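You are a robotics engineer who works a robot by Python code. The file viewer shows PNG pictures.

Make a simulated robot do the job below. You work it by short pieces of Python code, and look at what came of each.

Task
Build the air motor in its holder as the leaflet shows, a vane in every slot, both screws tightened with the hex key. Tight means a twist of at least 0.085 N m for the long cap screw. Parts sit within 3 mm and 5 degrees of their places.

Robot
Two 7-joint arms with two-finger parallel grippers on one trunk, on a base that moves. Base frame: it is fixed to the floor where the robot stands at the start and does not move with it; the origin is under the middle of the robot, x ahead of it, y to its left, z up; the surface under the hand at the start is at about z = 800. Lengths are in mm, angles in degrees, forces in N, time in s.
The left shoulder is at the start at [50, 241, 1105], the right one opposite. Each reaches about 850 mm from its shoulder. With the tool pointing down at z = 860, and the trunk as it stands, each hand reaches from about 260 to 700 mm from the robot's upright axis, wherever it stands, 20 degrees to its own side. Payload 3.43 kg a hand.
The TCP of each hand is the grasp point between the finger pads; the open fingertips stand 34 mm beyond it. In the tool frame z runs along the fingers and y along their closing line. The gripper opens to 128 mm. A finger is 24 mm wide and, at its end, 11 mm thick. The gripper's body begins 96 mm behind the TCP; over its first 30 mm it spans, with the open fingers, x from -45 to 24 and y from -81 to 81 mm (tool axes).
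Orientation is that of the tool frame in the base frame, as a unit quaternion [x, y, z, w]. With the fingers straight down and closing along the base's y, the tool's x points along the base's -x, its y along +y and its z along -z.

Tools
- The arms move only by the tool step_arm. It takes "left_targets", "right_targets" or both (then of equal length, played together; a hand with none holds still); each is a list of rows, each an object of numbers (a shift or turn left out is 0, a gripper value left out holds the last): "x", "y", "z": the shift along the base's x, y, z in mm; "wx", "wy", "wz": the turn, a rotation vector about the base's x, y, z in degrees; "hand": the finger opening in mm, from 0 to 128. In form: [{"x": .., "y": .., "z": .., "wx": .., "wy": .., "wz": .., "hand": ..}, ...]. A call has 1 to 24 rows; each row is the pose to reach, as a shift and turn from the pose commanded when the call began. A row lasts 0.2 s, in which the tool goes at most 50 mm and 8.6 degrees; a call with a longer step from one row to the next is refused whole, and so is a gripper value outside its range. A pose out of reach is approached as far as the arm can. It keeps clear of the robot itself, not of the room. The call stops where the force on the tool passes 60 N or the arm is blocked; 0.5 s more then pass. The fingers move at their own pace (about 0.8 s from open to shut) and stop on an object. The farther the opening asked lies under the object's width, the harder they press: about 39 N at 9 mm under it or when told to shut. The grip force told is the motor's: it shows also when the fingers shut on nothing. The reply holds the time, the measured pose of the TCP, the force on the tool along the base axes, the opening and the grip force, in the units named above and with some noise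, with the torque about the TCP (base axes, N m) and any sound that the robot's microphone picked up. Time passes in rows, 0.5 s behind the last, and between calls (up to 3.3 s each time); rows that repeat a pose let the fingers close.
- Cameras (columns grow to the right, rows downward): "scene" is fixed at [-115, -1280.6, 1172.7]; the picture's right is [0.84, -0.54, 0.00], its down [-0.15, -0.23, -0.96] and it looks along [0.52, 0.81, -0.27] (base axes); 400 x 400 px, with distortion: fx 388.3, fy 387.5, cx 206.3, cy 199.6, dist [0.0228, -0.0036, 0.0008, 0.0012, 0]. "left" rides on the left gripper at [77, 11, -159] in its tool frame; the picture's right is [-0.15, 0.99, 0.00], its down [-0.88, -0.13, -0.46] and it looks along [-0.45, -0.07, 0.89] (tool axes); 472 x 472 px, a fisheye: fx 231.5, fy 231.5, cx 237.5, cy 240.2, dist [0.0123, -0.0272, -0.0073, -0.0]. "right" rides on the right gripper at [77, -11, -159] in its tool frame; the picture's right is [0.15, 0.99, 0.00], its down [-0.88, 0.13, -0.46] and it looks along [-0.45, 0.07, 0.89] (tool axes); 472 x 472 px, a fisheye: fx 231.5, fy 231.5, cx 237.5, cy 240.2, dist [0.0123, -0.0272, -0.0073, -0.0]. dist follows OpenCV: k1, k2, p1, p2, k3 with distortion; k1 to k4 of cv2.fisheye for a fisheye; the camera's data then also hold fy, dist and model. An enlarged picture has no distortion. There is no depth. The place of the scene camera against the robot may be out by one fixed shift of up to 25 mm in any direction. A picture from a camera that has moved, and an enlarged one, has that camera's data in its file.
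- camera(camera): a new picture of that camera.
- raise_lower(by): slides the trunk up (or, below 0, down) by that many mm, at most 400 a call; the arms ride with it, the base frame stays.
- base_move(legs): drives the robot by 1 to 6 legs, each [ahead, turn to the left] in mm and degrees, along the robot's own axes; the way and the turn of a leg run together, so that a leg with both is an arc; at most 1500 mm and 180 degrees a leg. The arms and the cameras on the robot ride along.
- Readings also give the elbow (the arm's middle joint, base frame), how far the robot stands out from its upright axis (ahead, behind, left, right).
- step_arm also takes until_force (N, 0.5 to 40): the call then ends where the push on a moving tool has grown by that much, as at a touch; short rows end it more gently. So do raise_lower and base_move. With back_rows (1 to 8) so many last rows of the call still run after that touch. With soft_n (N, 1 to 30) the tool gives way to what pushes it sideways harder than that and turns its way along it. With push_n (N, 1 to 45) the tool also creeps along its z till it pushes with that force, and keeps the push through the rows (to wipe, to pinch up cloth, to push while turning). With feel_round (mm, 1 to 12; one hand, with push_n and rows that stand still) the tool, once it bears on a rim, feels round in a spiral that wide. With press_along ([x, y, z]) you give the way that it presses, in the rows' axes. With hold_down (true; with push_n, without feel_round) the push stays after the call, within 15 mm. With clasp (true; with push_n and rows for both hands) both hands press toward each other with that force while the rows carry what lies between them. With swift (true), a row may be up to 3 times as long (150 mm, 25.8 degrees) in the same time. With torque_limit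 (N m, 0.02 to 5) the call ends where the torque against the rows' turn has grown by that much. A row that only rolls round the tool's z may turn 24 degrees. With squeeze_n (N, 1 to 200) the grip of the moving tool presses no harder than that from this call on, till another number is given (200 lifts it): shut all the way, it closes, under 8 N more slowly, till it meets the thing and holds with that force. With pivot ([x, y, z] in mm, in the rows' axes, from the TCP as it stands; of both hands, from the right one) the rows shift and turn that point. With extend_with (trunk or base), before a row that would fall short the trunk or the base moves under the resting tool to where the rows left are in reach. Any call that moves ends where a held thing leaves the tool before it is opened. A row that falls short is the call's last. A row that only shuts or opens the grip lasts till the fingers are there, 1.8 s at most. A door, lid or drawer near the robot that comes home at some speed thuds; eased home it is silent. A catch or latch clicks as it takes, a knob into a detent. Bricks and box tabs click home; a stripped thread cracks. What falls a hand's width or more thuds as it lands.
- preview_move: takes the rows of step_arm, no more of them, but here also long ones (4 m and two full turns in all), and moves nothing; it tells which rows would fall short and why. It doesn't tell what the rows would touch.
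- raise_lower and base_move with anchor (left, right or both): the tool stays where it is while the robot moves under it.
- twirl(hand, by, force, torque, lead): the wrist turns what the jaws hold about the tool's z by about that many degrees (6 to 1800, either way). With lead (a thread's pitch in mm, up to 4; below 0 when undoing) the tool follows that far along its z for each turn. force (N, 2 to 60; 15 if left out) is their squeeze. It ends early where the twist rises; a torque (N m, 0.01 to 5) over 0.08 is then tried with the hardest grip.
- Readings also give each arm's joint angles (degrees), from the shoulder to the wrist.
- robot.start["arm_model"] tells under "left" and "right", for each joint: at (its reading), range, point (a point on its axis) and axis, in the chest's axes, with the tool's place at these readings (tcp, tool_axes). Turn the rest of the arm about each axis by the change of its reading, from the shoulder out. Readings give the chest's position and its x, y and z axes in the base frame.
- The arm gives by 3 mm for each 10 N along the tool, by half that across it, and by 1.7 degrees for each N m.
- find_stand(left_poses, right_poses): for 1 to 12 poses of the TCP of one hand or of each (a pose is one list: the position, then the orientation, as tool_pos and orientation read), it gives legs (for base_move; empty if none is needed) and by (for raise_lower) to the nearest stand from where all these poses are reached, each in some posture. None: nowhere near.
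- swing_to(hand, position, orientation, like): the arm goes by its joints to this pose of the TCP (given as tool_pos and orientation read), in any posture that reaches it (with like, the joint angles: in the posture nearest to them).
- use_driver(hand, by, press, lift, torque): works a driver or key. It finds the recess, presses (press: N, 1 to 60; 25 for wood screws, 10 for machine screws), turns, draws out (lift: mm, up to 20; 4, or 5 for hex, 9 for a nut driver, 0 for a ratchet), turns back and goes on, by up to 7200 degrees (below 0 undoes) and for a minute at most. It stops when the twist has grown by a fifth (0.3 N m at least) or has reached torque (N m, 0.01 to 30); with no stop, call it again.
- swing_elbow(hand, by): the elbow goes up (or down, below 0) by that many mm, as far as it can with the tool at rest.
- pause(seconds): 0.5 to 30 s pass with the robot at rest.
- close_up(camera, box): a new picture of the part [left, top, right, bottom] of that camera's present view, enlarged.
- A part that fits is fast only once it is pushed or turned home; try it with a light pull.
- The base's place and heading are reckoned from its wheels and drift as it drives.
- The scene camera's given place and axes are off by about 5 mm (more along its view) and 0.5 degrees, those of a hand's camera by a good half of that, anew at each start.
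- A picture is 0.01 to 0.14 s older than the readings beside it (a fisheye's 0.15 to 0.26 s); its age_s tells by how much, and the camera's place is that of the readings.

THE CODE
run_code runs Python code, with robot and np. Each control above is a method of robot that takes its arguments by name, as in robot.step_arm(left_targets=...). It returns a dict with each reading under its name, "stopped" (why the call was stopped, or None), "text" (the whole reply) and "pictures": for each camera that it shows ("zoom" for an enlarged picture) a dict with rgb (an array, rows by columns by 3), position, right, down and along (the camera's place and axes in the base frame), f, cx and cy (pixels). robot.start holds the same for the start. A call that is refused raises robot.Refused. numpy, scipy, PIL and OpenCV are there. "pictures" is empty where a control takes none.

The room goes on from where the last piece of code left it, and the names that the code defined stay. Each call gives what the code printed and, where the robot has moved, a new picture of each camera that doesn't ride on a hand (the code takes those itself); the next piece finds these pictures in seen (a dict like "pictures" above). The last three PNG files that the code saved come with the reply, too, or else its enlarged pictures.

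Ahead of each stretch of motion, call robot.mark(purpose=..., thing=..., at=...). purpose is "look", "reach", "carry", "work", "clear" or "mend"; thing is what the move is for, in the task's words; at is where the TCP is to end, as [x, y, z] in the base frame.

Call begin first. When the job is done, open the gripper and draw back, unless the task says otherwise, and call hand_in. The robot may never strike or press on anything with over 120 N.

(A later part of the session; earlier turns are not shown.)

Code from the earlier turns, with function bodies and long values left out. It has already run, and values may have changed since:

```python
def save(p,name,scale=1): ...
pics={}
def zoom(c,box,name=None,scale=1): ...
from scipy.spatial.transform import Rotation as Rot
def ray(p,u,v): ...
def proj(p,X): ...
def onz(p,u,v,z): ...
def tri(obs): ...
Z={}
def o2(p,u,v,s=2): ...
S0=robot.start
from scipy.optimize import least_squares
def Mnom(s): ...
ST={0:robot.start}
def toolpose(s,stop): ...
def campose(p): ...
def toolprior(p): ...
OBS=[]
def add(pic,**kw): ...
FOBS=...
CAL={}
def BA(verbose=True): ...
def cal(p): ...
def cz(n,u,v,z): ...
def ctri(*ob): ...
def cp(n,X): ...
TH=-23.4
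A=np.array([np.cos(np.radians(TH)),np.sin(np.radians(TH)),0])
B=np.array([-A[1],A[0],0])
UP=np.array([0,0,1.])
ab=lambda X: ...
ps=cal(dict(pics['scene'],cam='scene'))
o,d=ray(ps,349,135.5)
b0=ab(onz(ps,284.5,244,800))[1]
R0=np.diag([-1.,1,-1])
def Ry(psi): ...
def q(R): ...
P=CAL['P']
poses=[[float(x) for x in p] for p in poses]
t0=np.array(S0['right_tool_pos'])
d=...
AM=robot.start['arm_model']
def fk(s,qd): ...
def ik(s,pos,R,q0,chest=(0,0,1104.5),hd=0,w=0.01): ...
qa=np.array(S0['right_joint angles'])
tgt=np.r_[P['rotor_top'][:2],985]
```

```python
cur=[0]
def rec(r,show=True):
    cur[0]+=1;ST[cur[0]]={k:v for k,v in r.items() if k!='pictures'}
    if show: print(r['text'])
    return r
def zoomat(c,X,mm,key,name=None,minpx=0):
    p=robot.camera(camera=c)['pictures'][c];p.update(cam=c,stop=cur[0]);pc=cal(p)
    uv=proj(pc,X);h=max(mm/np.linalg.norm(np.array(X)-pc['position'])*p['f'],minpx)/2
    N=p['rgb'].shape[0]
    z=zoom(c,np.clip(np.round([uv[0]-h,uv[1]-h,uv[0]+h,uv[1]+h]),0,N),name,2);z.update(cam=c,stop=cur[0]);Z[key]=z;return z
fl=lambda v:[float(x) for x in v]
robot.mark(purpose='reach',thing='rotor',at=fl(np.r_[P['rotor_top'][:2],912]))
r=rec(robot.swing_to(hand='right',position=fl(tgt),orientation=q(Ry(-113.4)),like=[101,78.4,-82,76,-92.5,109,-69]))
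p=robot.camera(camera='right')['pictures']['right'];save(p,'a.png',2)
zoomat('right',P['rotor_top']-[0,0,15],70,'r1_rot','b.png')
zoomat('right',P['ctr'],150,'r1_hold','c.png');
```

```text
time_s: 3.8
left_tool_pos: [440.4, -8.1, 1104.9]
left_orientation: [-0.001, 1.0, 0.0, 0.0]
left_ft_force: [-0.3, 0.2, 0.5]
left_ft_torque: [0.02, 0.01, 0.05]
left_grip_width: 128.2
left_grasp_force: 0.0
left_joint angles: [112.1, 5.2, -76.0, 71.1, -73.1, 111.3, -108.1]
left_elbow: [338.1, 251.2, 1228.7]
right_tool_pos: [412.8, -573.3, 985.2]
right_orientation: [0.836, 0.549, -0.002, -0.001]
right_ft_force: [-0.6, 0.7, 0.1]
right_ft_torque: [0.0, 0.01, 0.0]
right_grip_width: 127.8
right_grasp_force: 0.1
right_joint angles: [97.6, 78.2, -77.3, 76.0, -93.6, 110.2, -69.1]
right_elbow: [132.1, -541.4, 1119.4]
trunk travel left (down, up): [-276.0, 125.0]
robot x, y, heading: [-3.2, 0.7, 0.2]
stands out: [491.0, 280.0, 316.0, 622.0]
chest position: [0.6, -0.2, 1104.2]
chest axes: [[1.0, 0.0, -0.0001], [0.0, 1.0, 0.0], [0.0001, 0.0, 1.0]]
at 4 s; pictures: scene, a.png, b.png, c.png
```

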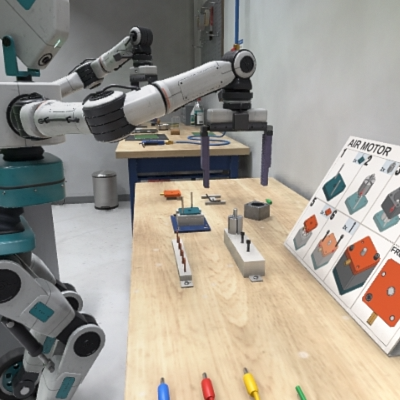

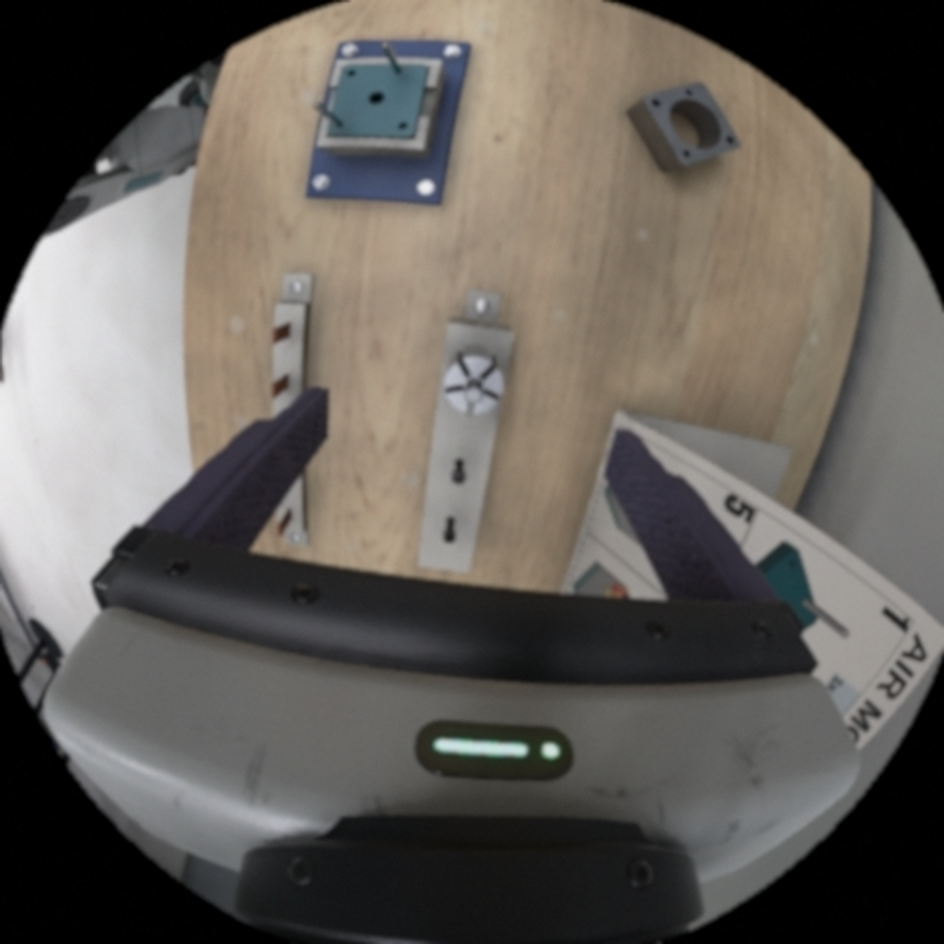

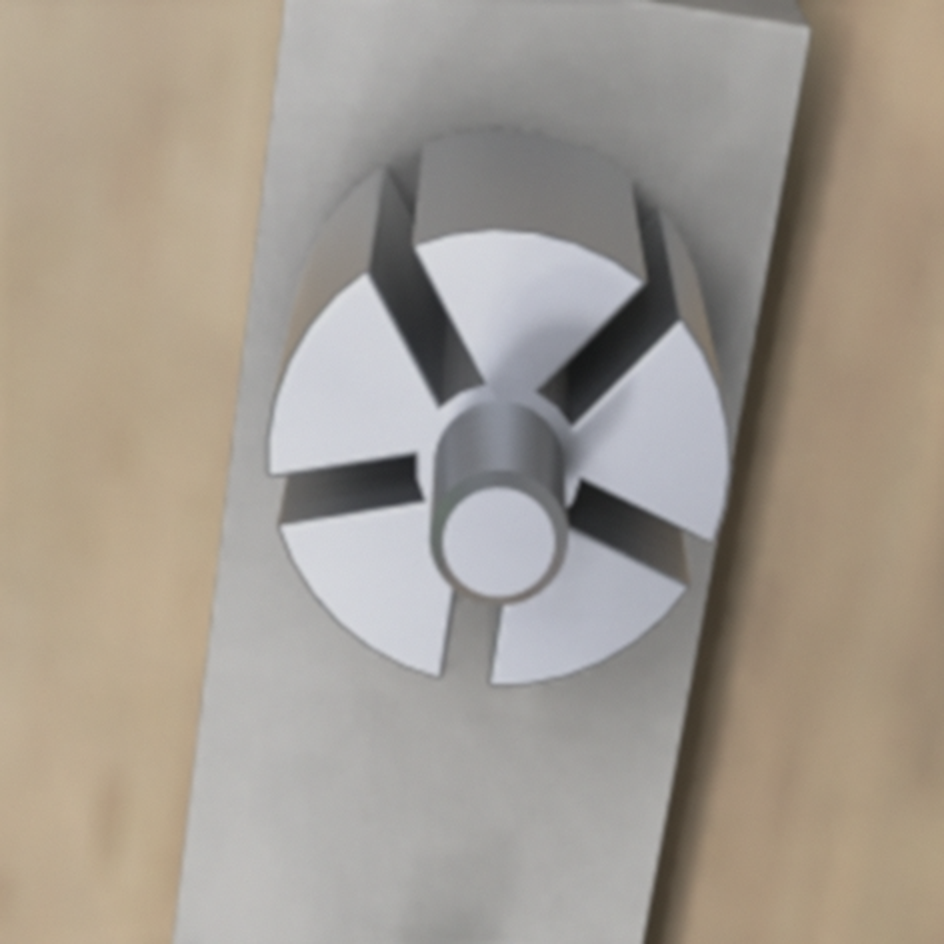

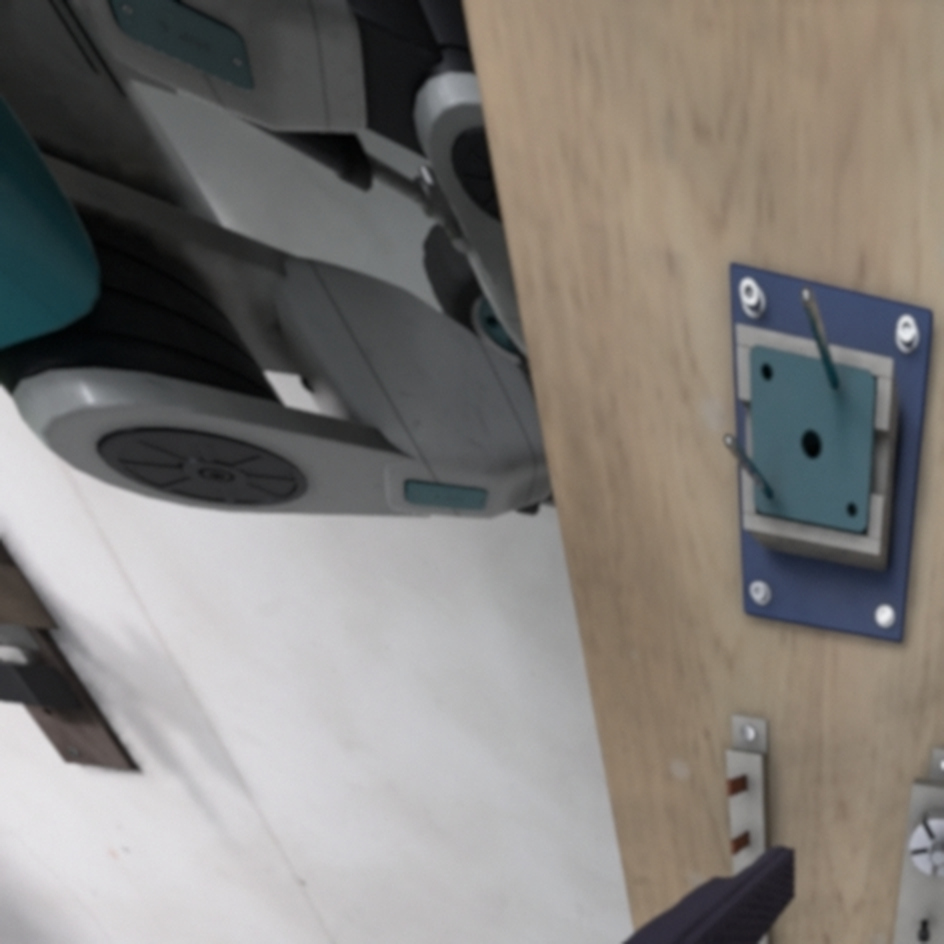

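```python
zoomat('right',P['ctr']+[0,0,10],75,'r1_hold','a.png')
zoomat('right',P['hbore'],55,'r1_hous','b.png')
zoomat('right',P['scr1']-25*B,110,'r1_scr','c.png');
for n,ks in (('r1_hold',['ctr','hole1','hole2','pinA_top','pinB_top','bolt1','bolt2','bolt3']),('r1_hous',['hs1','hs2','hpA','hpB']),('r1_scr',['scr1','scr2','blk_c']),('r1_rot',['rotor_top'])):
    for k in ks: print(n,k,cp(n,P[k]))
```

```text
r1_hold ctr [545.25 622.43]
r1_hold hole1 [667.89 818.82]
r1_hold hole2 [409.61 408.02]
r1_hold pinA_top [294.8  616.48]
r1_hold pinB_top [522.35 179.98]
r1_hold bolt1 [ 388.99 1063.65]
r1_hold bolt2 [ 765.11 1131.64]
r1_hold bolt3 [355.42 167.77]
r1_hous hs1 [180.43 456.77]
r1_hous hs2 [614.22 623.47]
r1_hous hpA [274.05 852.35]
r1_hous hpB [440.31 243.37]
r1_scr scr1 [504.13 280.29]
r1_scr scr2 [451.59 636.04]
r1_scr blk_c [267.81 806.54]
r1_rot rotor_top [477.84 543.65]
at 4 s; pictures: a.png, b.png, c.png
```

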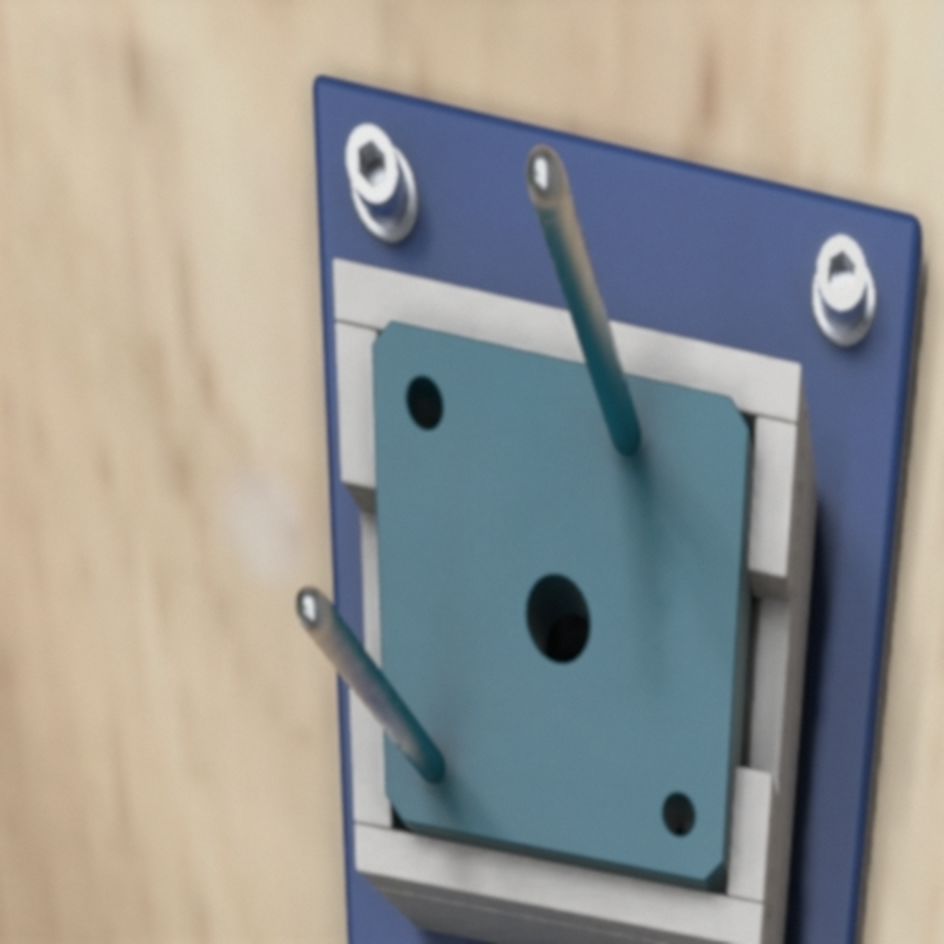

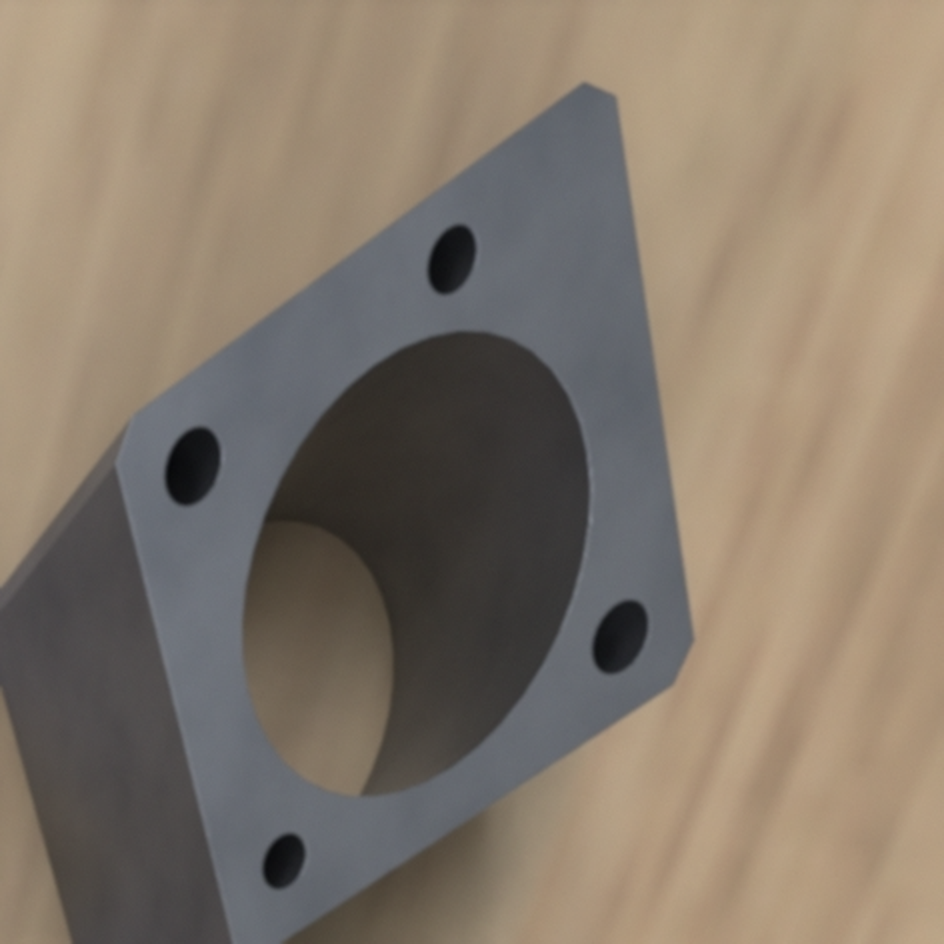

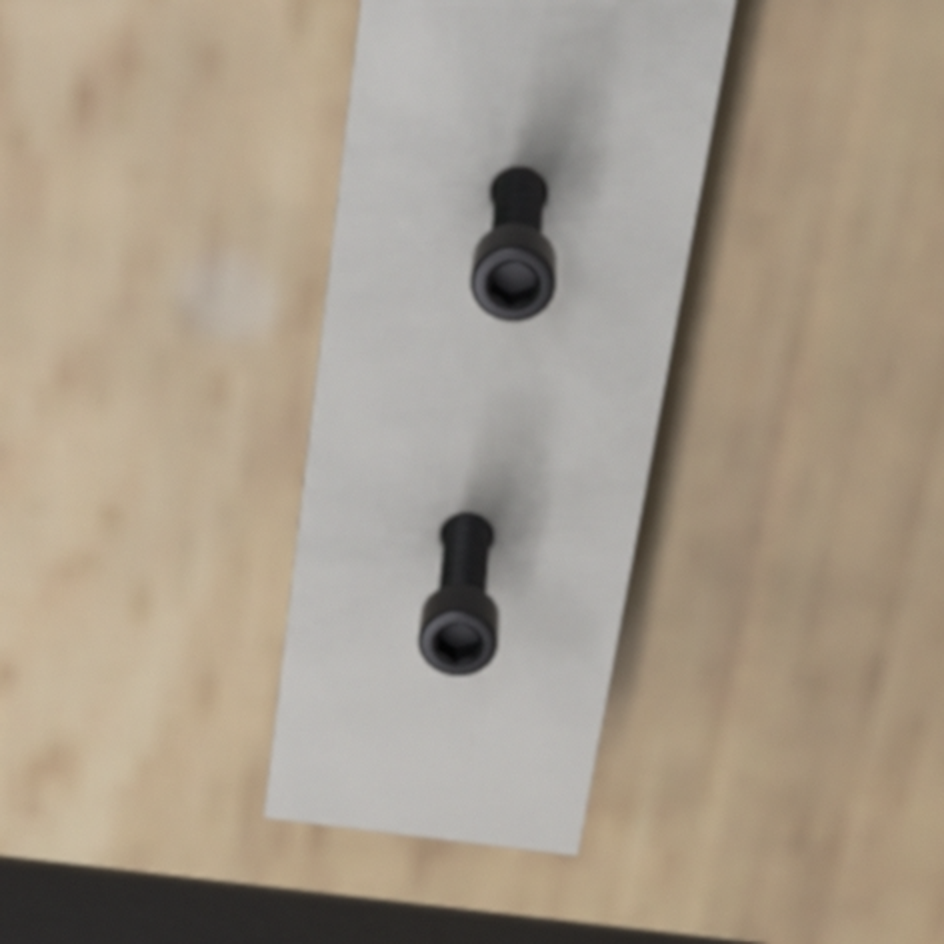

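```python
zoomat('right',P['v1']-[0,0,15],100,'r1_vane','a.png')
zoomat('scene',P['rotor_top']+[0,0,20],170,'s1_f','b.png')
zoomat('left',P['rotor_top']+[0,0,40],90,'l1_f','c.png');
```

```text
at 4 s; pictures: a.png, b.png, c.png
```

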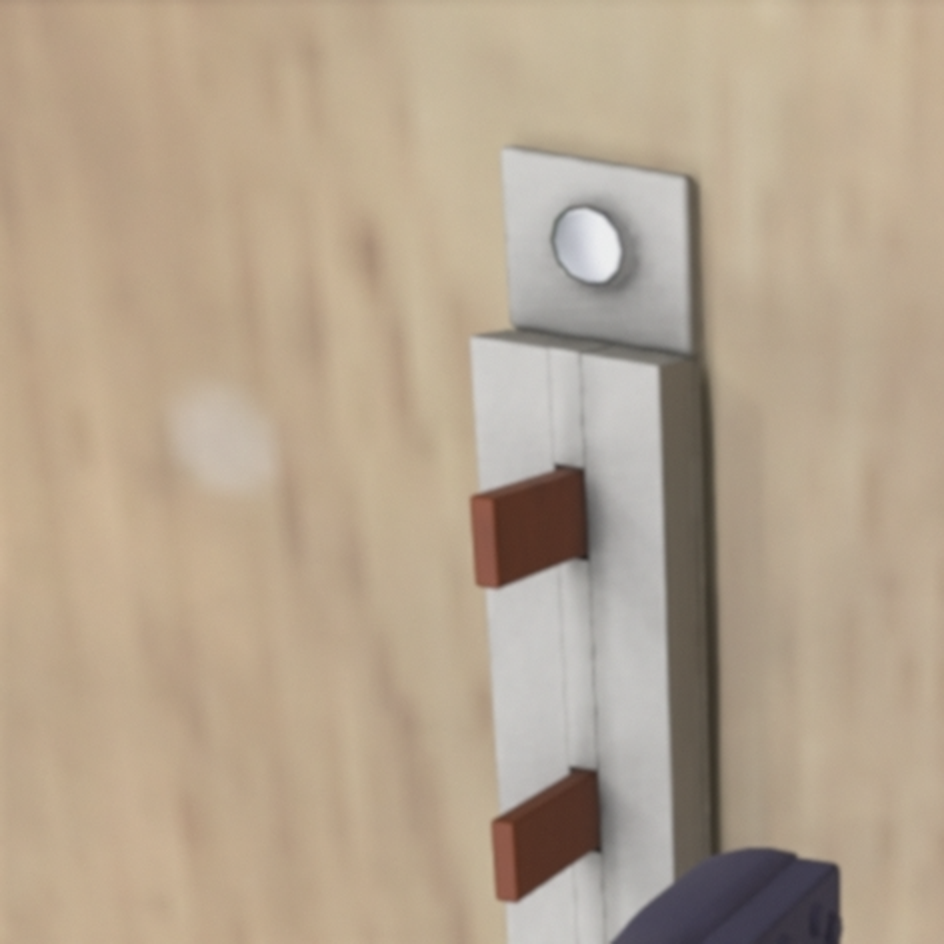

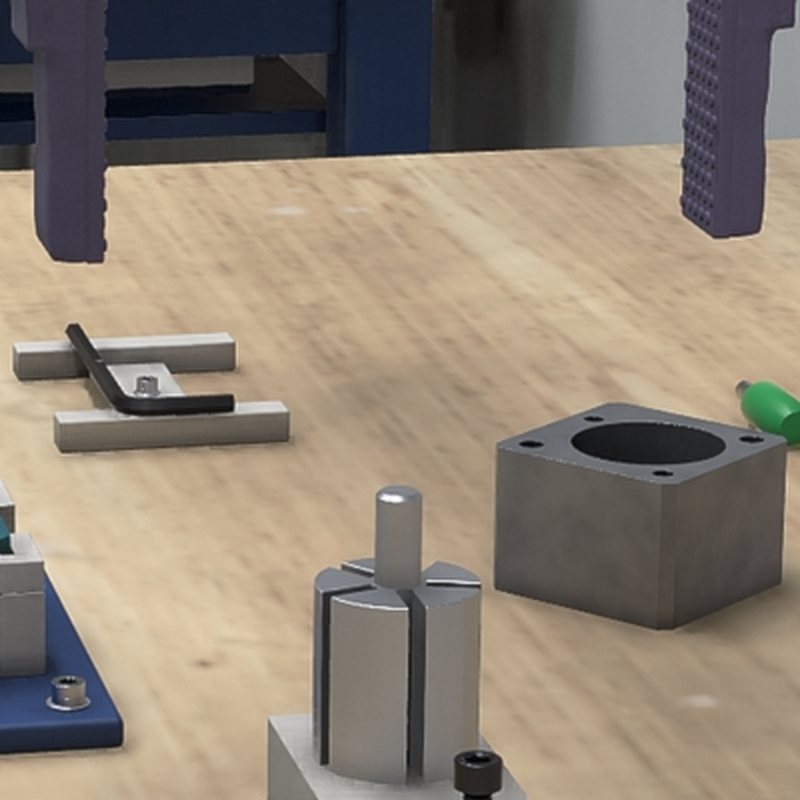

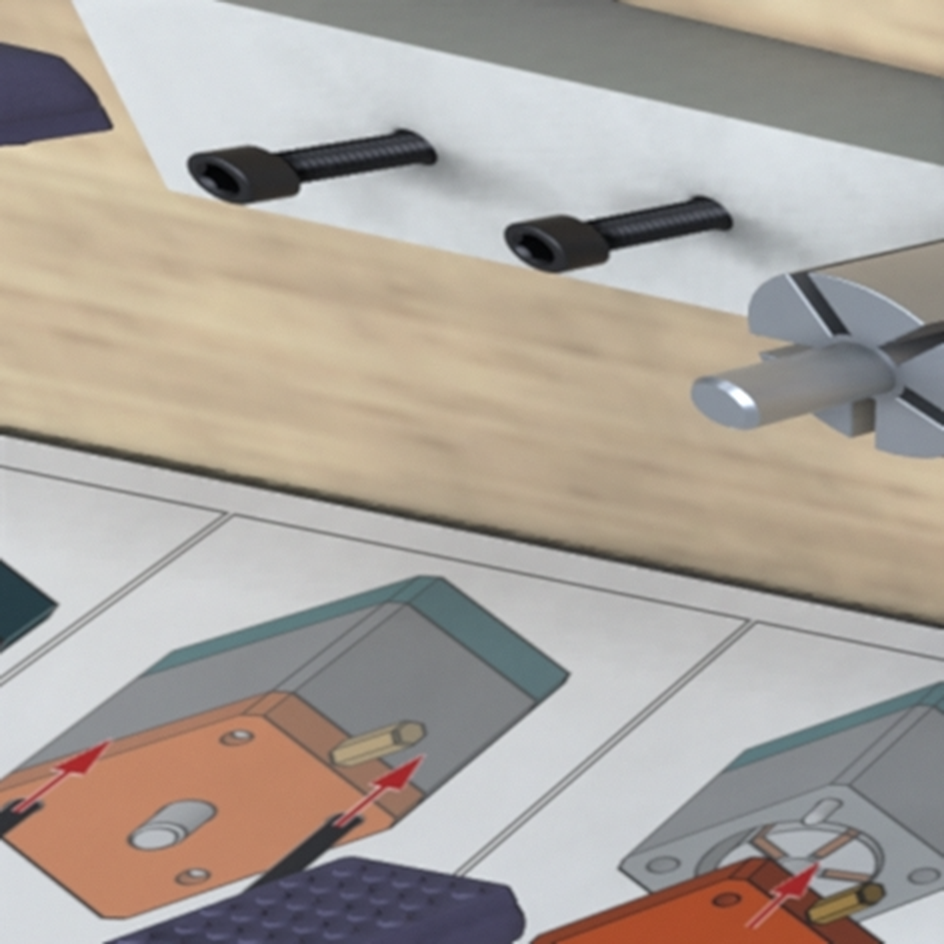

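```python
add('r1_hold',ctr=(558,618),hole1=(678,814),hole2=(425,403),pinA_top=(310,606,4),pinB_top=(545,174,4),bolt3=(371,161),bolt4=(841,272))
add('r_hold',bolt4=(592,764,3));add('l_hold',bolt4=(779,699))
add('r1_hous',hs1=(193,466),hs2=(620,637),hpA=(284,861),hpB=(452,259))
add('r1_scr',scr1=(513,283),scr2=(457,639),blk_c=(265,817),blk_d=(578,855))
add('r1_rot',rotor_top=(499,542))
add('r1_vane',vb1=(587,245),vr_b=(471,336),vr_c=(658,365),v1=(485,541),v2=(505,861))
add('l1_f',scr1=(534,246),scr2=(219,177),rotor_top=(719,404,3),blk_d=(168,188,3))
OBS[:]=[o for o in OBS if o[1]!='hbore']
FOBS+= [('s1_f','right',-1,-1,104,263),('s1_f','right',-1,1,715,238),('s1_f','right',1,1,682,218)]
Z['l1_f']['stop']=1
BA();P=CAL['P']
zt=P['rotor_top'][2]
for zz in (zt-21,zt-20):
  c=[cz('r1_rot',u,v,zz) for u,v in [(367,273),(415,246),(645,283),(681,321),(712,542),(686,586),(491,683),(440,676),(280,524),(270,474)]]
  ci=[cz('r1_rot',u,v,zz) for u,v in [(440,406),(486,383),(539,389),(574,426),(581,480),(423,501),(415,455)]]
  m=np.mean(c,0);print(m,[round(np.linalg.norm(x-m),2) for x in c+ci],[round(np.linalg.norm(c[i]-c[i+1]),2) for i in range(0,10,2)],[round(np.degrees(np.arctan2(*ab((c[i]+c[i+1])/2-m)[1::-1])),1) for i in range(0,10,2)])
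for uv in [(472,496),(493,497),(497,588),(477,585)]: print(ab(cz('r1_vane',*uv,P['v1'][2])-P['v1']))
for uv in [(555,464),(584,467),(588,561)]: print(ab(cz('r1_vane',*uv,P['vr_b'][2])-P['v1']))
hc=(P['hs1']+P['hs2'])/2
for uv in [(584,82),(617,98),(694,640),(674,684),(116,463),(132,417)]: print(Rot.from_euler('z',-15.8,degrees=True).apply(cz('r1_hous',*uv,hc[2])-hc))
```

```text
cost 44.92931444357256 scene [-12.04  -6.48  -6.81   0.34   0.29  -0.14] 
left [-0.84  2.18 -0.66 -0.44  0.39 -0.16] [0.4  0.28 0.68 0.06 0.1  0.05] 
right [-3.43  0.99  1.13 -0.19  0.01 -0.08] [0.33 0.33 0.6  0.08 0.08 0.06] fing [-0.24  1.04 -0.01]
('right', 0) [ 0.44  0.    0.69 -0.06 -0.09 -0.02]
('left', 0) [ 0.15 -0.04 -0.12  0.01  0.02  0.  ]
('right', 1) [-1.   -0.   -0.38  0.07 -0.02  0.22]
('left', 1) [ 0.06  0.04 -0.04  0.   -0.    0.01]
  big ('r1_scr', 'blk_c', 265, 817) [ 0.47 -1.81]
  big ('r_f1', 'right', -1, -1) [ 0.41 -3.64]
blk_c [ 324.9  -720.97  835.12] [0.59 0.75 0.94]
blk_d [ 365.1  -738.83  834.9 ] [0.6  0.81 0.97]
bolt1 [ 342.62 -410.89  813.73] [0.46 0.37 0.68]
bolt2 [ 412.32 -441.14  813.71] [0.48 0.38 0.68]
bolt3 [ 388.95 -303.85  813.71] [0.44 0.33 0.68]
bolt4 [ 458.75 -334.2   813.72] [0.48 0.34 0.69]
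cc [493.42 -91.76 821.69] [0.48 0.4  0.81]
cpA [ 465.75 -102.7   821.7 ] [0.46 0.39 0.81]
cpB [511.53 -75.04 821.7 ] [0.5  0.41 0.82]
cs1 [482.44 -64.05 821.7 ] [0.48 0.41 0.82]
cs2 [ 504.34 -119.35  821.68] [0.48 0.39 0.81]
ctr [ 401.1  -372.25  841.69] [0.43 0.3  0.67]
hole1 [ 412.02 -400.01  841.7 ] [0.43 0.31 0.67]
hole2 [ 390.08 -344.77  841.69] [0.42 0.31 0.67]
hpA [ 590.7  -451.1   839.27] [0.48 0.4  0.73]
hpB [ 608.67 -400.84  839.25] [0.48 0.41 0.73]
hs1 [ 579.35 -410.72  839.28] [0.46 0.39 0.73]
hs2 [ 631.09 -439.79  839.24] [0.51 0.43 0.73]
kr1 [ 575.54 -158.6   808.85] [0.51 0.42 0.82]
kr2 [ 579.85 -147.95  808.89] [0.51 0.43 0.82]
kr3 [ 643.77 -175.16  808.88] [0.56 0.46 0.82]
kr4 [ 639.53 -185.91  808.86] [0.56 0.46 0.82]
pinA_top [ 373.49 -383.21  889.8 ] [0.47 0.37 0.75]
pinB_top [ 419.24 -355.76  889.47] [0.48 0.38 0.77]
rotor_top [ 412.44 -573.48  895.26] [0.47 0.36 0.69]
scr1 [ 384.49 -637.74  860.27] [0.51 0.44 0.7 ]
scr2 [ 364.62 -683.5   860.27] [0.54 0.5  0.71]
v1 [ 287.82 -508.39  843.  ] [0.48 0.36 0.72]
v2 [ 271.85 -545.26  842.94] [0.5  0.39 0.72]
v3 [ 255.87 -582.08  842.98] [0.54 0.5  0.73]
v4 [ 239.96 -618.75  842.93] [0.56 0.53 0.74]
v5 [ 224.15 -655.44  842.82] [0.59 0.58 0.75]
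vb1 [ 300.07 -479.19  806.45] [0.49 0.36 0.77]
vb2 [ 211.35 -685.23  806.46] [0.63 0.62 0.76]
vr_a [ 205.31 -669.03  815.51] [0.62 0.61 0.72]
vr_b [ 284.56 -485.69  815.49] [0.48 0.36 0.72]
vr_c [ 306.36 -494.97  815.49] [0.48 0.36 0.72]
[ 412.35 -573.59  874.26] [np.float64(17.72), np.float64(17.83), np.float64(17.8), np.float64(17.74), np.float64(17.79), np.float64(17.66), np.float64(17.75), np.float64(17.79), np.float64(17.73), np.float64(17.75), np.float64(6.4), np.float64(6.39), np.float64(6.63), np.float64(6.53), np.float64(6.51), np.float64(6.58), np.float64(6.51)] [np.float64(4.17), np.float64(4.0), np.float64(4.06), np.float64(4.1), np.float64(4.03)] [np.float64(126.1), np.float64(53.8), np.float64(-18.2), np.float64(-90.0), np.float64(-162.3)]
[ 412.43 -573.33  875.26] [np.float64(17.66), np.float64(17.77), np.float64(17.73), np.float64(17.67), np.float64(17.73), np.float64(17.6), np.float64(17.68), np.float64(17.72), np.float64(17.66), np.float64(17.69), np.float64(6.37), np.float64(6.37), np.float64(6.6), np.float64(6.51), np.float64(6.48), np.float64(6.55), np.float64(6.49)] [np.float64(4.15), np.float64(3.98), np.float64(4.04), np.float64(4.09), np.float64(4.01)] [np.float64(126.1), np.float64(53.8), np.float64(-18.2), np.float64(-90.0), np.float64(-162.3)]
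[-1.2   5.05  0.  ]
[1.3  5.32 0.  ]
[ 1.11 -5.45  0.  ]
[-1.3  -5.46  0.  ]
[ -2.17   5.41 -27.51]
[  1.58   5.61 -27.51]
[  1.56  -6.37 -27.51]
[25.92 28.83  0.  ]
[28.92 25.69  0.  ]
[ 28.75 -25.96   0.  ]
[ 25.88 -28.94   0.  ]
[-28.91  26.06   0.  ]
[-26.08  28.89   0.  ]
at 4 s; pictures: none, as the robot has not moved
```

```python
def now(s):
    if (s,cur[0]) in CAL['tool']: return CAL['tool'][(s,cur[0])]
    p=robot.camera(camera=s)['pictures'][s];p.update(cam=s,stop=cur[0]);return toolprior(p)
def brief(r,hs=('right',)):
    print('t',r['time_s'],'stopped:',r['stopped'],'chest',r['chest position'])
    for s in hs:
        R=Rot.from_quat(r[s+'_orientation']).as_matrix()
        print(s,r[s+'_tool_pos'],'ypr',Rot.from_matrix(R@R0.T).as_euler('zyx',degrees=True),'F',r[s+'_ft_force'],'T',r[s+'_ft_torque'],'w',r[s+'_grip_width'],r[s+'_grasp_force'],'q',r[s+'_joint angles'])
    for k,v in r.items():
        if k not in S0 : print('  ',k,':',v)
def row(d=(0,0,0),w=(0,0,0),h=None):
    o=dict(x=float(d[0]),y=float(d[1]),z=float(d[2]),wx=float(w[0]),wy=float(w[1]),wz=float(w[2]))
    if h is not None:o['hand']=float(h)
    return o
def mkrows(t0,Rs,wps,R=None,hand=None,step=35,rot=(0,1),hwin=(0,.7),blend=35,n=None,h0=None,astep=7.5):
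    W=[np.array(t0,float)]+[np.array(w,float) for w in wps];pts=[W[0]]
    for i in range(1,len(W)-1):
        a,b=W[i-1]-W[i],W[i+1]-W[i];la,lb=np.linalg.norm(a),np.linalg.norm(b)
        p0=W[i]+a/la*min(blend,la/2);p2=W[i]+b/lb*min(blend,lb/2)
        pts+=[(1-u)**2*p0+2*u*(1-u)*W[i]+u*u*p2 for u in np.linspace(0,1,12)]
    pts=np.array(pts+[W[-1]]);L=np.r_[0,np.cumsum(np.linalg.norm(np.diff(pts,axis=0),axis=1))]+np.arange(len(pts))*1e-9
    rv=np.zeros(3) if R is None else (np.array(R,float) if np.shape(R)==(3,) else np.degrees(Rot.from_matrix(R@Rs.T).as_rotvec()))
    def prof(u,k=.25):
        v=1/(1-k);return np.where(u<k,v*u*u/(2*k),np.where(u>1-k,1-v*(1-u)**2/(2*k),v*(u-k/2)))
    for N in range(n or 2,100):
        s=prof(np.arange(N+1)/N);X=np.stack([np.interp(s*L[-1],L,pts[:,j]) for j in range(3)],1)
        fr=np.clip((s-rot[0])/(rot[1]-rot[0]),0,1)
        if np.linalg.norm(np.diff(X,axis=0),axis=1).max()<=step and np.diff(fr).max()*np.linalg.norm(rv)<=astep: break
    return [row(X[i]-W[0],rv*fr[i],hand if (hand is not None and s[i]>=hwin[0]) else None) for i in range(1,N+1)]
def step(s,rows,**kw):
    r=rec(robot.step_arm(**{s+'_targets':rows},**kw),False);brief(r,(s,));return r
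def go(s,wps,R=None,hand=None,then=None,kw={},**k):
    Rs,t0=now(s);rows=mkrows(t0,Rs,wps,R,hand,**k)
    if then is not None: rows.append(dict(rows[-1],hand=float(then)))
    assert len(rows)<=24,len(rows)
    pv=robot.preview_move(**{s+'_targets':rows})['text']
    assert 'every row is in reach' in pv,pv
    print(len(rows),'rows');return step(s,rows,**kw)
print(now('right'))
g=np.r_[P['rotor_top'][:2],913]
r=go('right',[g],Ry(-113.4),hand=28,n=7,then=0)
zoomat('right',g-[0,0,36],70,'r2','a.png');zoomat('scene',g-[0,0,36],100,'s2','b.png');
```

```text
(array([[ 0.39,  0.92, -0.  ],
       [ 0.92, -0.39,  0.  ],
       [-0.  , -0.  , -1.  ]]), array([ 411.84, -573.28,  984.73]))
8 rows
t 6.2 stopped: None chest [0.5, -0.2, 1104.2]
right [411.8, -574.5, 913.2] ypr [-113.51   -0.13   -0.19] F [-0.8, -0.9, 0.0] T [-0.05, 0.01, 0.0] w 9.0 39.3 q [88.6, 81.4, -80.2, 79.7, -91.7, 98.1, -68.2]
   right joints allow a turn about the tool's z of : [240.0, -100.0]
at 6 s; pictures: scene, a.png, b.png
```

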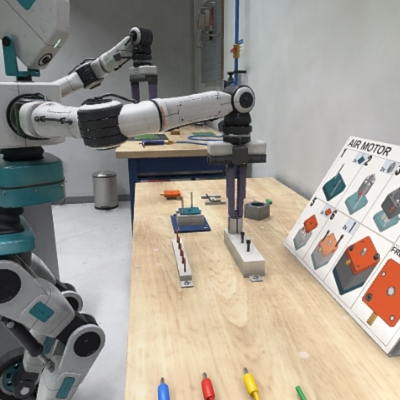

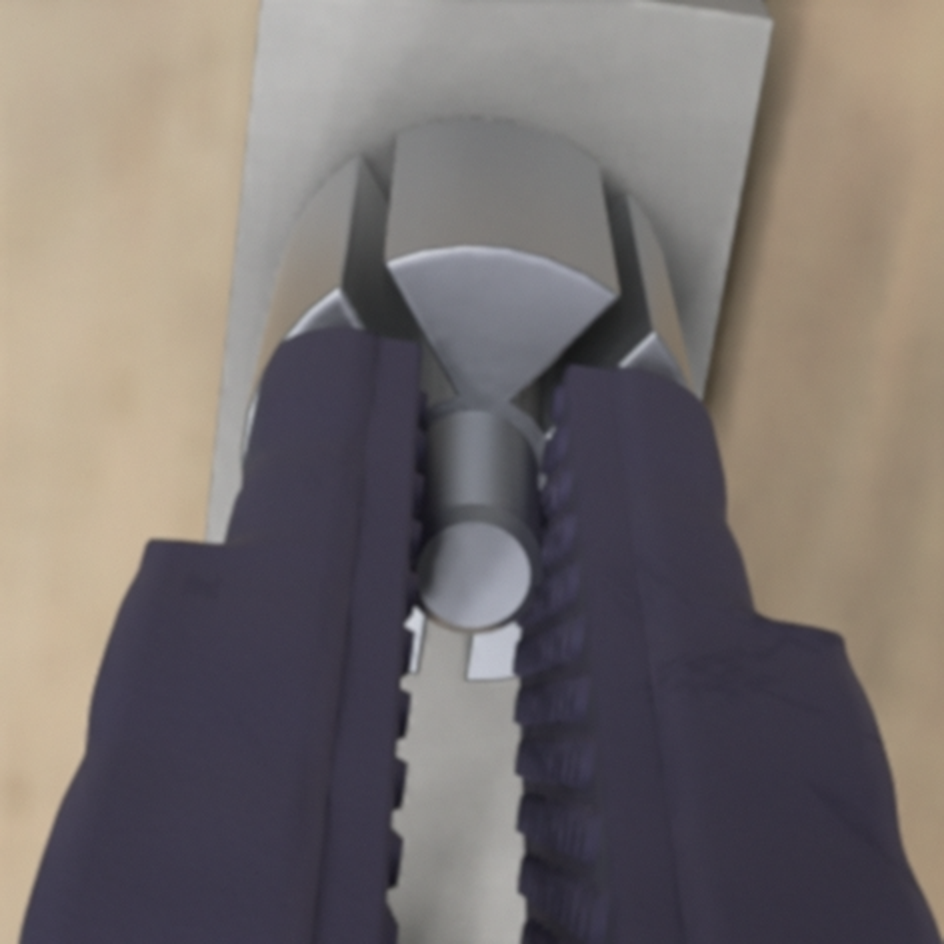

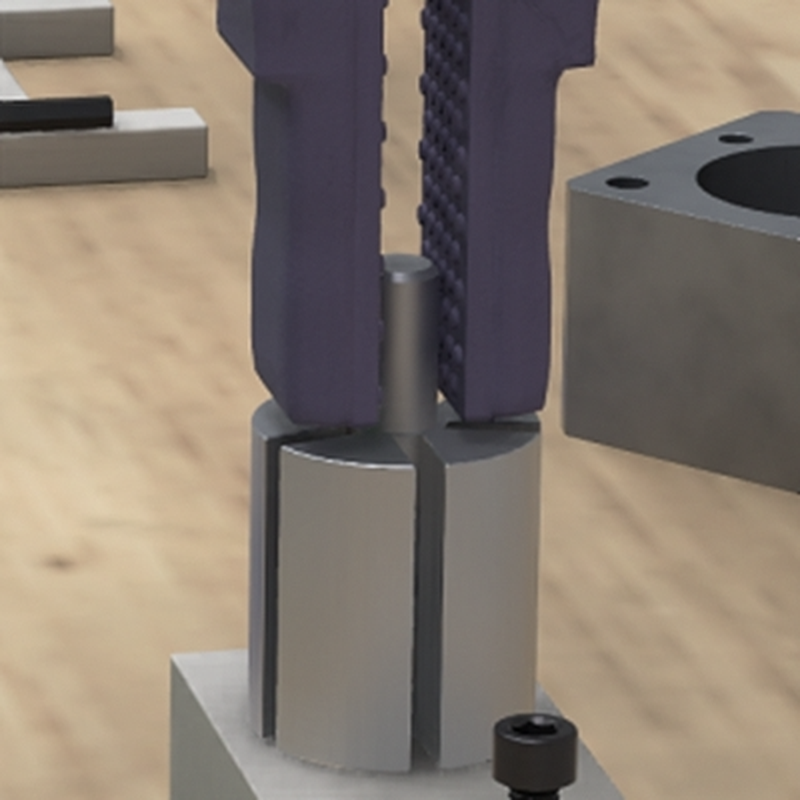

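```python
Rg,tg=now('right');print(tg, Rg.T@(cz('r2',476,575,P['rotor_top'][2])-tg))
C=P['ctr'].copy()
robot.mark(purpose='carry',thing='rotor',at=fl([C[0],C[1],920]))
r=go('right',[tg+[0,0,60],[C[0],C[1],973],[C[0],C[1],943]],Ry(-113.4),blend=25,step=32)
zoomat('right',C+[0,0,10],90,'r3','a.png');zoomat('scene',C+[0,0,15],90,'s3','b.png');zoomat('left',C+[0,0,10],75,'l3','c.png');
```

```text
[ 412.17 -574.14  912.64] [ 0.83  0.09 17.38]
12 rows
t 8.9 stopped: None chest [0.8, -0.3, 1103.9]
right [400.8, -371.7, 943.7] ypr [-113.51   -0.16   -0.03] F [-0.5, 0.3, -1.8] T [-0.02, -0.02, -0.02] w 9.0 39.2 q [92.4, 73.6, -78.8, 110.2, -84.6, 102.3, -29.2]
   right joints allow a turn about the tool's z of : [200.0, -140.0]
at 9 s; pictures: scene, a.png, b.png, c.png
```

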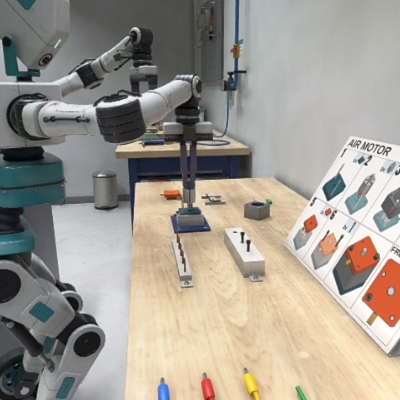

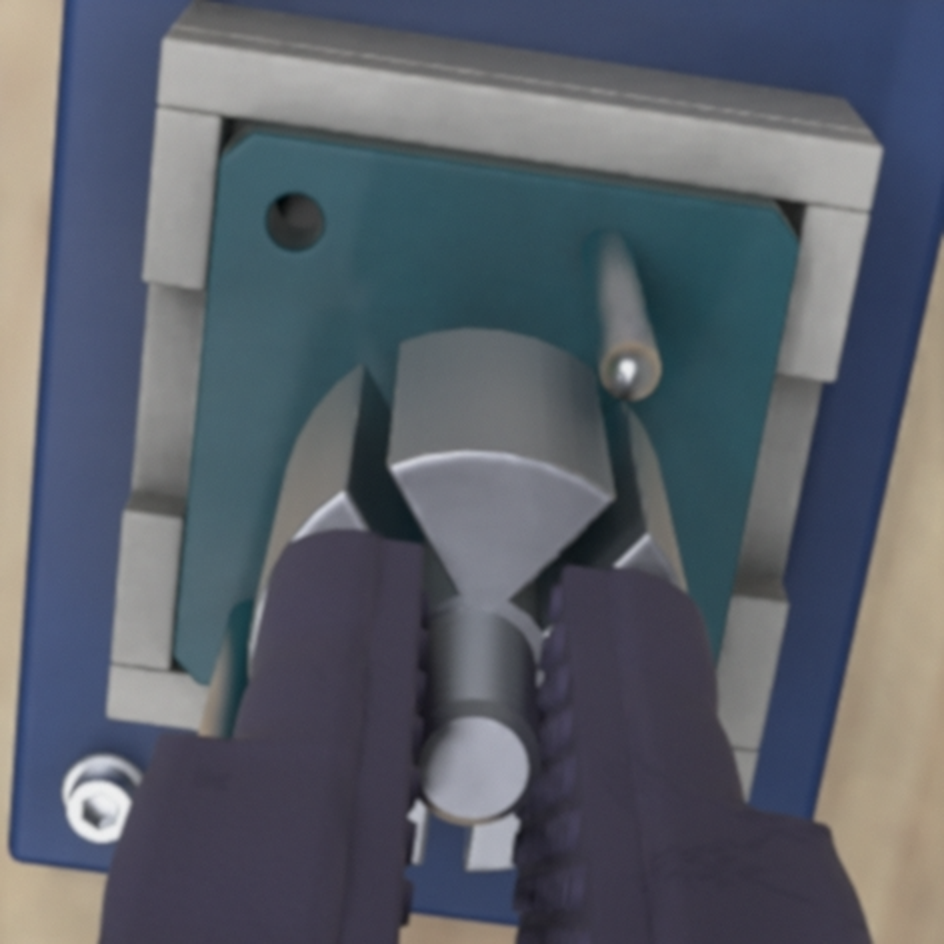

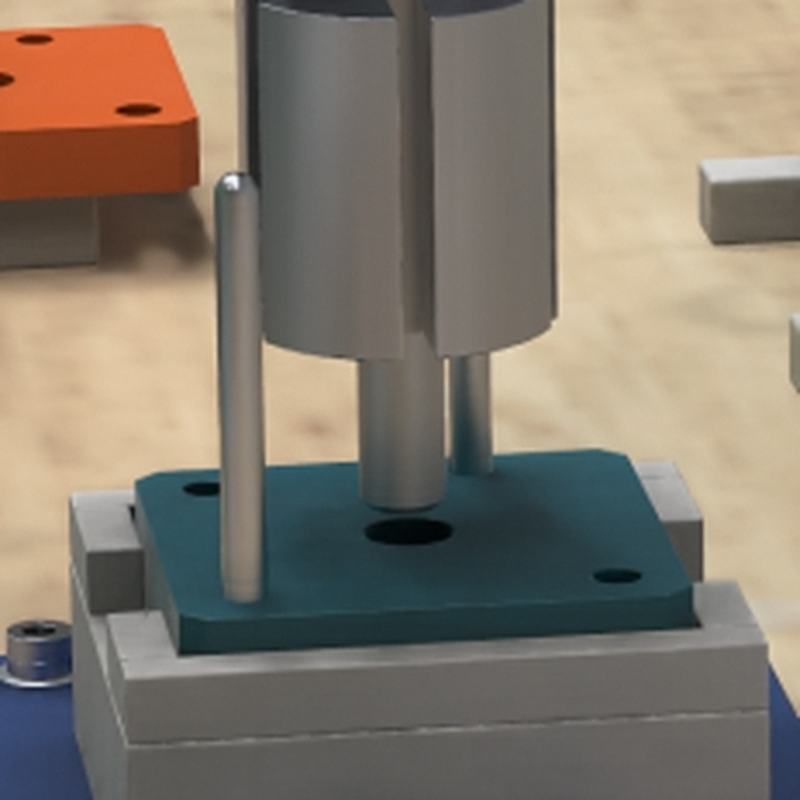

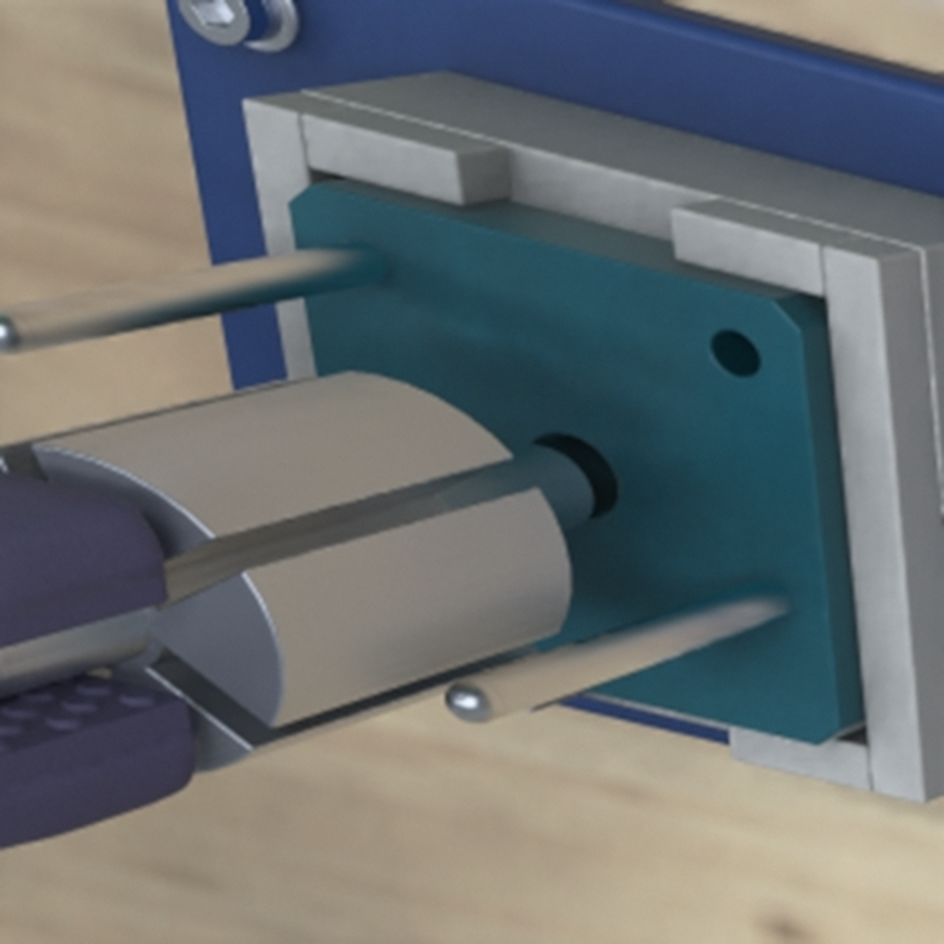

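```python
rv=lambda v:Rot.from_rotvec(np.radians(v)).as_matrix()
Rab=np.stack([A,B,UP],1)
def locate(s,obs,sig=1.5):
    """refine this stop's hand pose from known landmarks: obs=(pic,X,u,v)"""
    p=Z[obs[0][0]];Rt,tt=toolprior(p);Rm,tm=CAL['mount'][s]
    def f(x):
        R=rv(x[3:])@Rt;t=tt+x[:3];Rc,tc=R@Rm,t+R@tm;r=[x[:3]/.5,x[3:]/.08]
        for n,X,u,v in obs:
            X=P[X] if isinstance(X,str) else X
            qq=Rc.T@(X-tc);r.append(((qq[:2]/qq[2]*Z[n]['f']+[Z[n]['cx'],Z[n]['cy']])*2+.5-[u,v])/sig)
        return np.concatenate(r)
    o=least_squares(f,np.zeros(6));x=o.x;R=rv(x[3:])@Rt;t=tt+x[:3]
    CAL['tool'][(s,p['stop'])]=(R,t);CAL['cam'][(s,p['stop'])]=(R@Rm,t+R@tm)
    print('locate',s,x,'res',o.fun[6:]*sig,'tcp',t)
def fitbody(obs,t0,yaw0=0,rsig=3,show=True):
    """obs=(pic,model point in a,b,z axes,u,v); gives origin and turn (about a,b,z)"""
    cs={n:cal(Z[n]) for n in {o[0] for o in obs}}
    def f(x):
        R=Rab@rv(x[3:])@rv([0,0,yaw0]);r=[x[3:]/rsig,(x[:3])/20]
        for n,m,u,v in obs:
            e=proj(cs[n],t0+Rab@x[:3]+R@np.array(m,float))*2+.5
            r.append([(e[0]-u)/1.5 if u is not None else 0,(e[1]-v)/1.5 if v is not None else 0])
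        return np.concatenate(r)
    o=least_squares(f,np.zeros(6),loss='soft_l1',f_scale=2);sd=np.sqrt(np.diag(np.linalg.inv(o.jac.T@o.jac)))
    if show: print('body offset a,b,z',o.x[:3],'turn',o.x[3:],'sd',sd,'\n res',o.fun[6:]*1.5)
    return o.x
locate('right',[('r3','hole2',296,221),('r3','bolt1',99,811)])
locate('left',[('l3','hole2',736,353),('l3','bolt1',211,15)])
print(cp('s3',P['ctr']),cp('s3',P['hole1']),cp('r3',P['pinB_top']-[0,0,2]))
def rc(ang,side,z,r=17.63): 
    a=np.radians(ang);return [r*np.cos(a)-side*2*np.sin(a),r*np.sin(a)+side*2*np.cos(a),z]
H=39.8
ob=[('r3',rc(126,-1,20+H),389,467),('r3',rc(126,1,20+H),346,491),('r3',rc(54,1,20+H),613,497),('r3',rc(54,-1,20+H),648,533),('r3',rc(126,-1,20),398,343),('r3',rc(126,1,20),363,366),('r3',[0,0,80],477,769),
('l3',rc(126,1,20),512,457),('l3',rc(126,-1,20),540,488),('l3',rc(126,1,20+H),216,538),('l3',rc(126,-1,20+H),244,573),('l3',rc(54,1,20+H),278,726),
('s3',rc(-90,-1,20),404,358),('s3',rc(-90,1,20),437,357),('s3',[0,0,1],402,None)]
x=fitbody(ob,C)
```

```text
locate right [-0.12 -0.5   0.72 -0.06  0.06 -0.03] res [ 1.46 -1.26 -1.78  2.42] tcp [ 400.69 -371.96  944.4 ]
locate left [ 0.16  0.21  0.21  0.01  0.03 -0.1 ] res [ 0.37  4.18 -0.11 -4.02] tcp [ 440.7    -7.48 1105.23]
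[409.47 530.95] [618.3  575.02] [636.52 365.98]
body offset a,b,z [-0.62  1.03  5.72] turn [-0.08  0.27  0.67] sd [0.1  0.16 0.15 0.15 0.11 0.2 ] 
 res [ 1.59  2.11 -0.41  2.16  1.28  0.95  2.48 -0.78  3.25  1.5  -0.03 -0.62  1.02 -1.52  4.87 -3.65  2.52 -2.65  0.01 -3.76  1.65 -3.96 -2.7  -2.29
 -1.6  -3.38  0.9  -4.19 -0.11  0.  ]
at 9 s; pictures: none, as the robot has not moved
```

```python
d=0.7*A-0.7*B
rows=[row(d+[0,0,-z]) for z in (1,3,5,7,10,14,18,21,23,24,25,26,27)]
r=step('right',rows,until_force=4)
zoomat('scene',C+[0,0,25],100,'s4','b.png');zoomat('left',C+[0,0,20],80,'l4','c.png');
```

```text
t 12.3 stopped: stopped in row 13 (right hand): the force on the tool changed by as much as was asked; the commanded pose now lies on the row's line, as far along as the tool got chest [0.7, -0.3, 1103.9]
right [403.3, -373.4, 918.4] ypr [-113.41   -0.16   -0.03] F [-0.7, 0.6, -1.9] T [0.0, 0.05, -0.02] w 9.0 38.7 q [89.5, 74.4, -80.0, 110.9, -86.7, 98.8, -29.8]
   right joints allow a turn about the tool's z of : [200.0, -140.0]
   stopped in row 13 (right hand) : the force on the tool changed by as much as was asked; the commanded pose now lies on the row's line, as far along as the tool got
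at 12 s; pictures: scene, b.png, c.png
```

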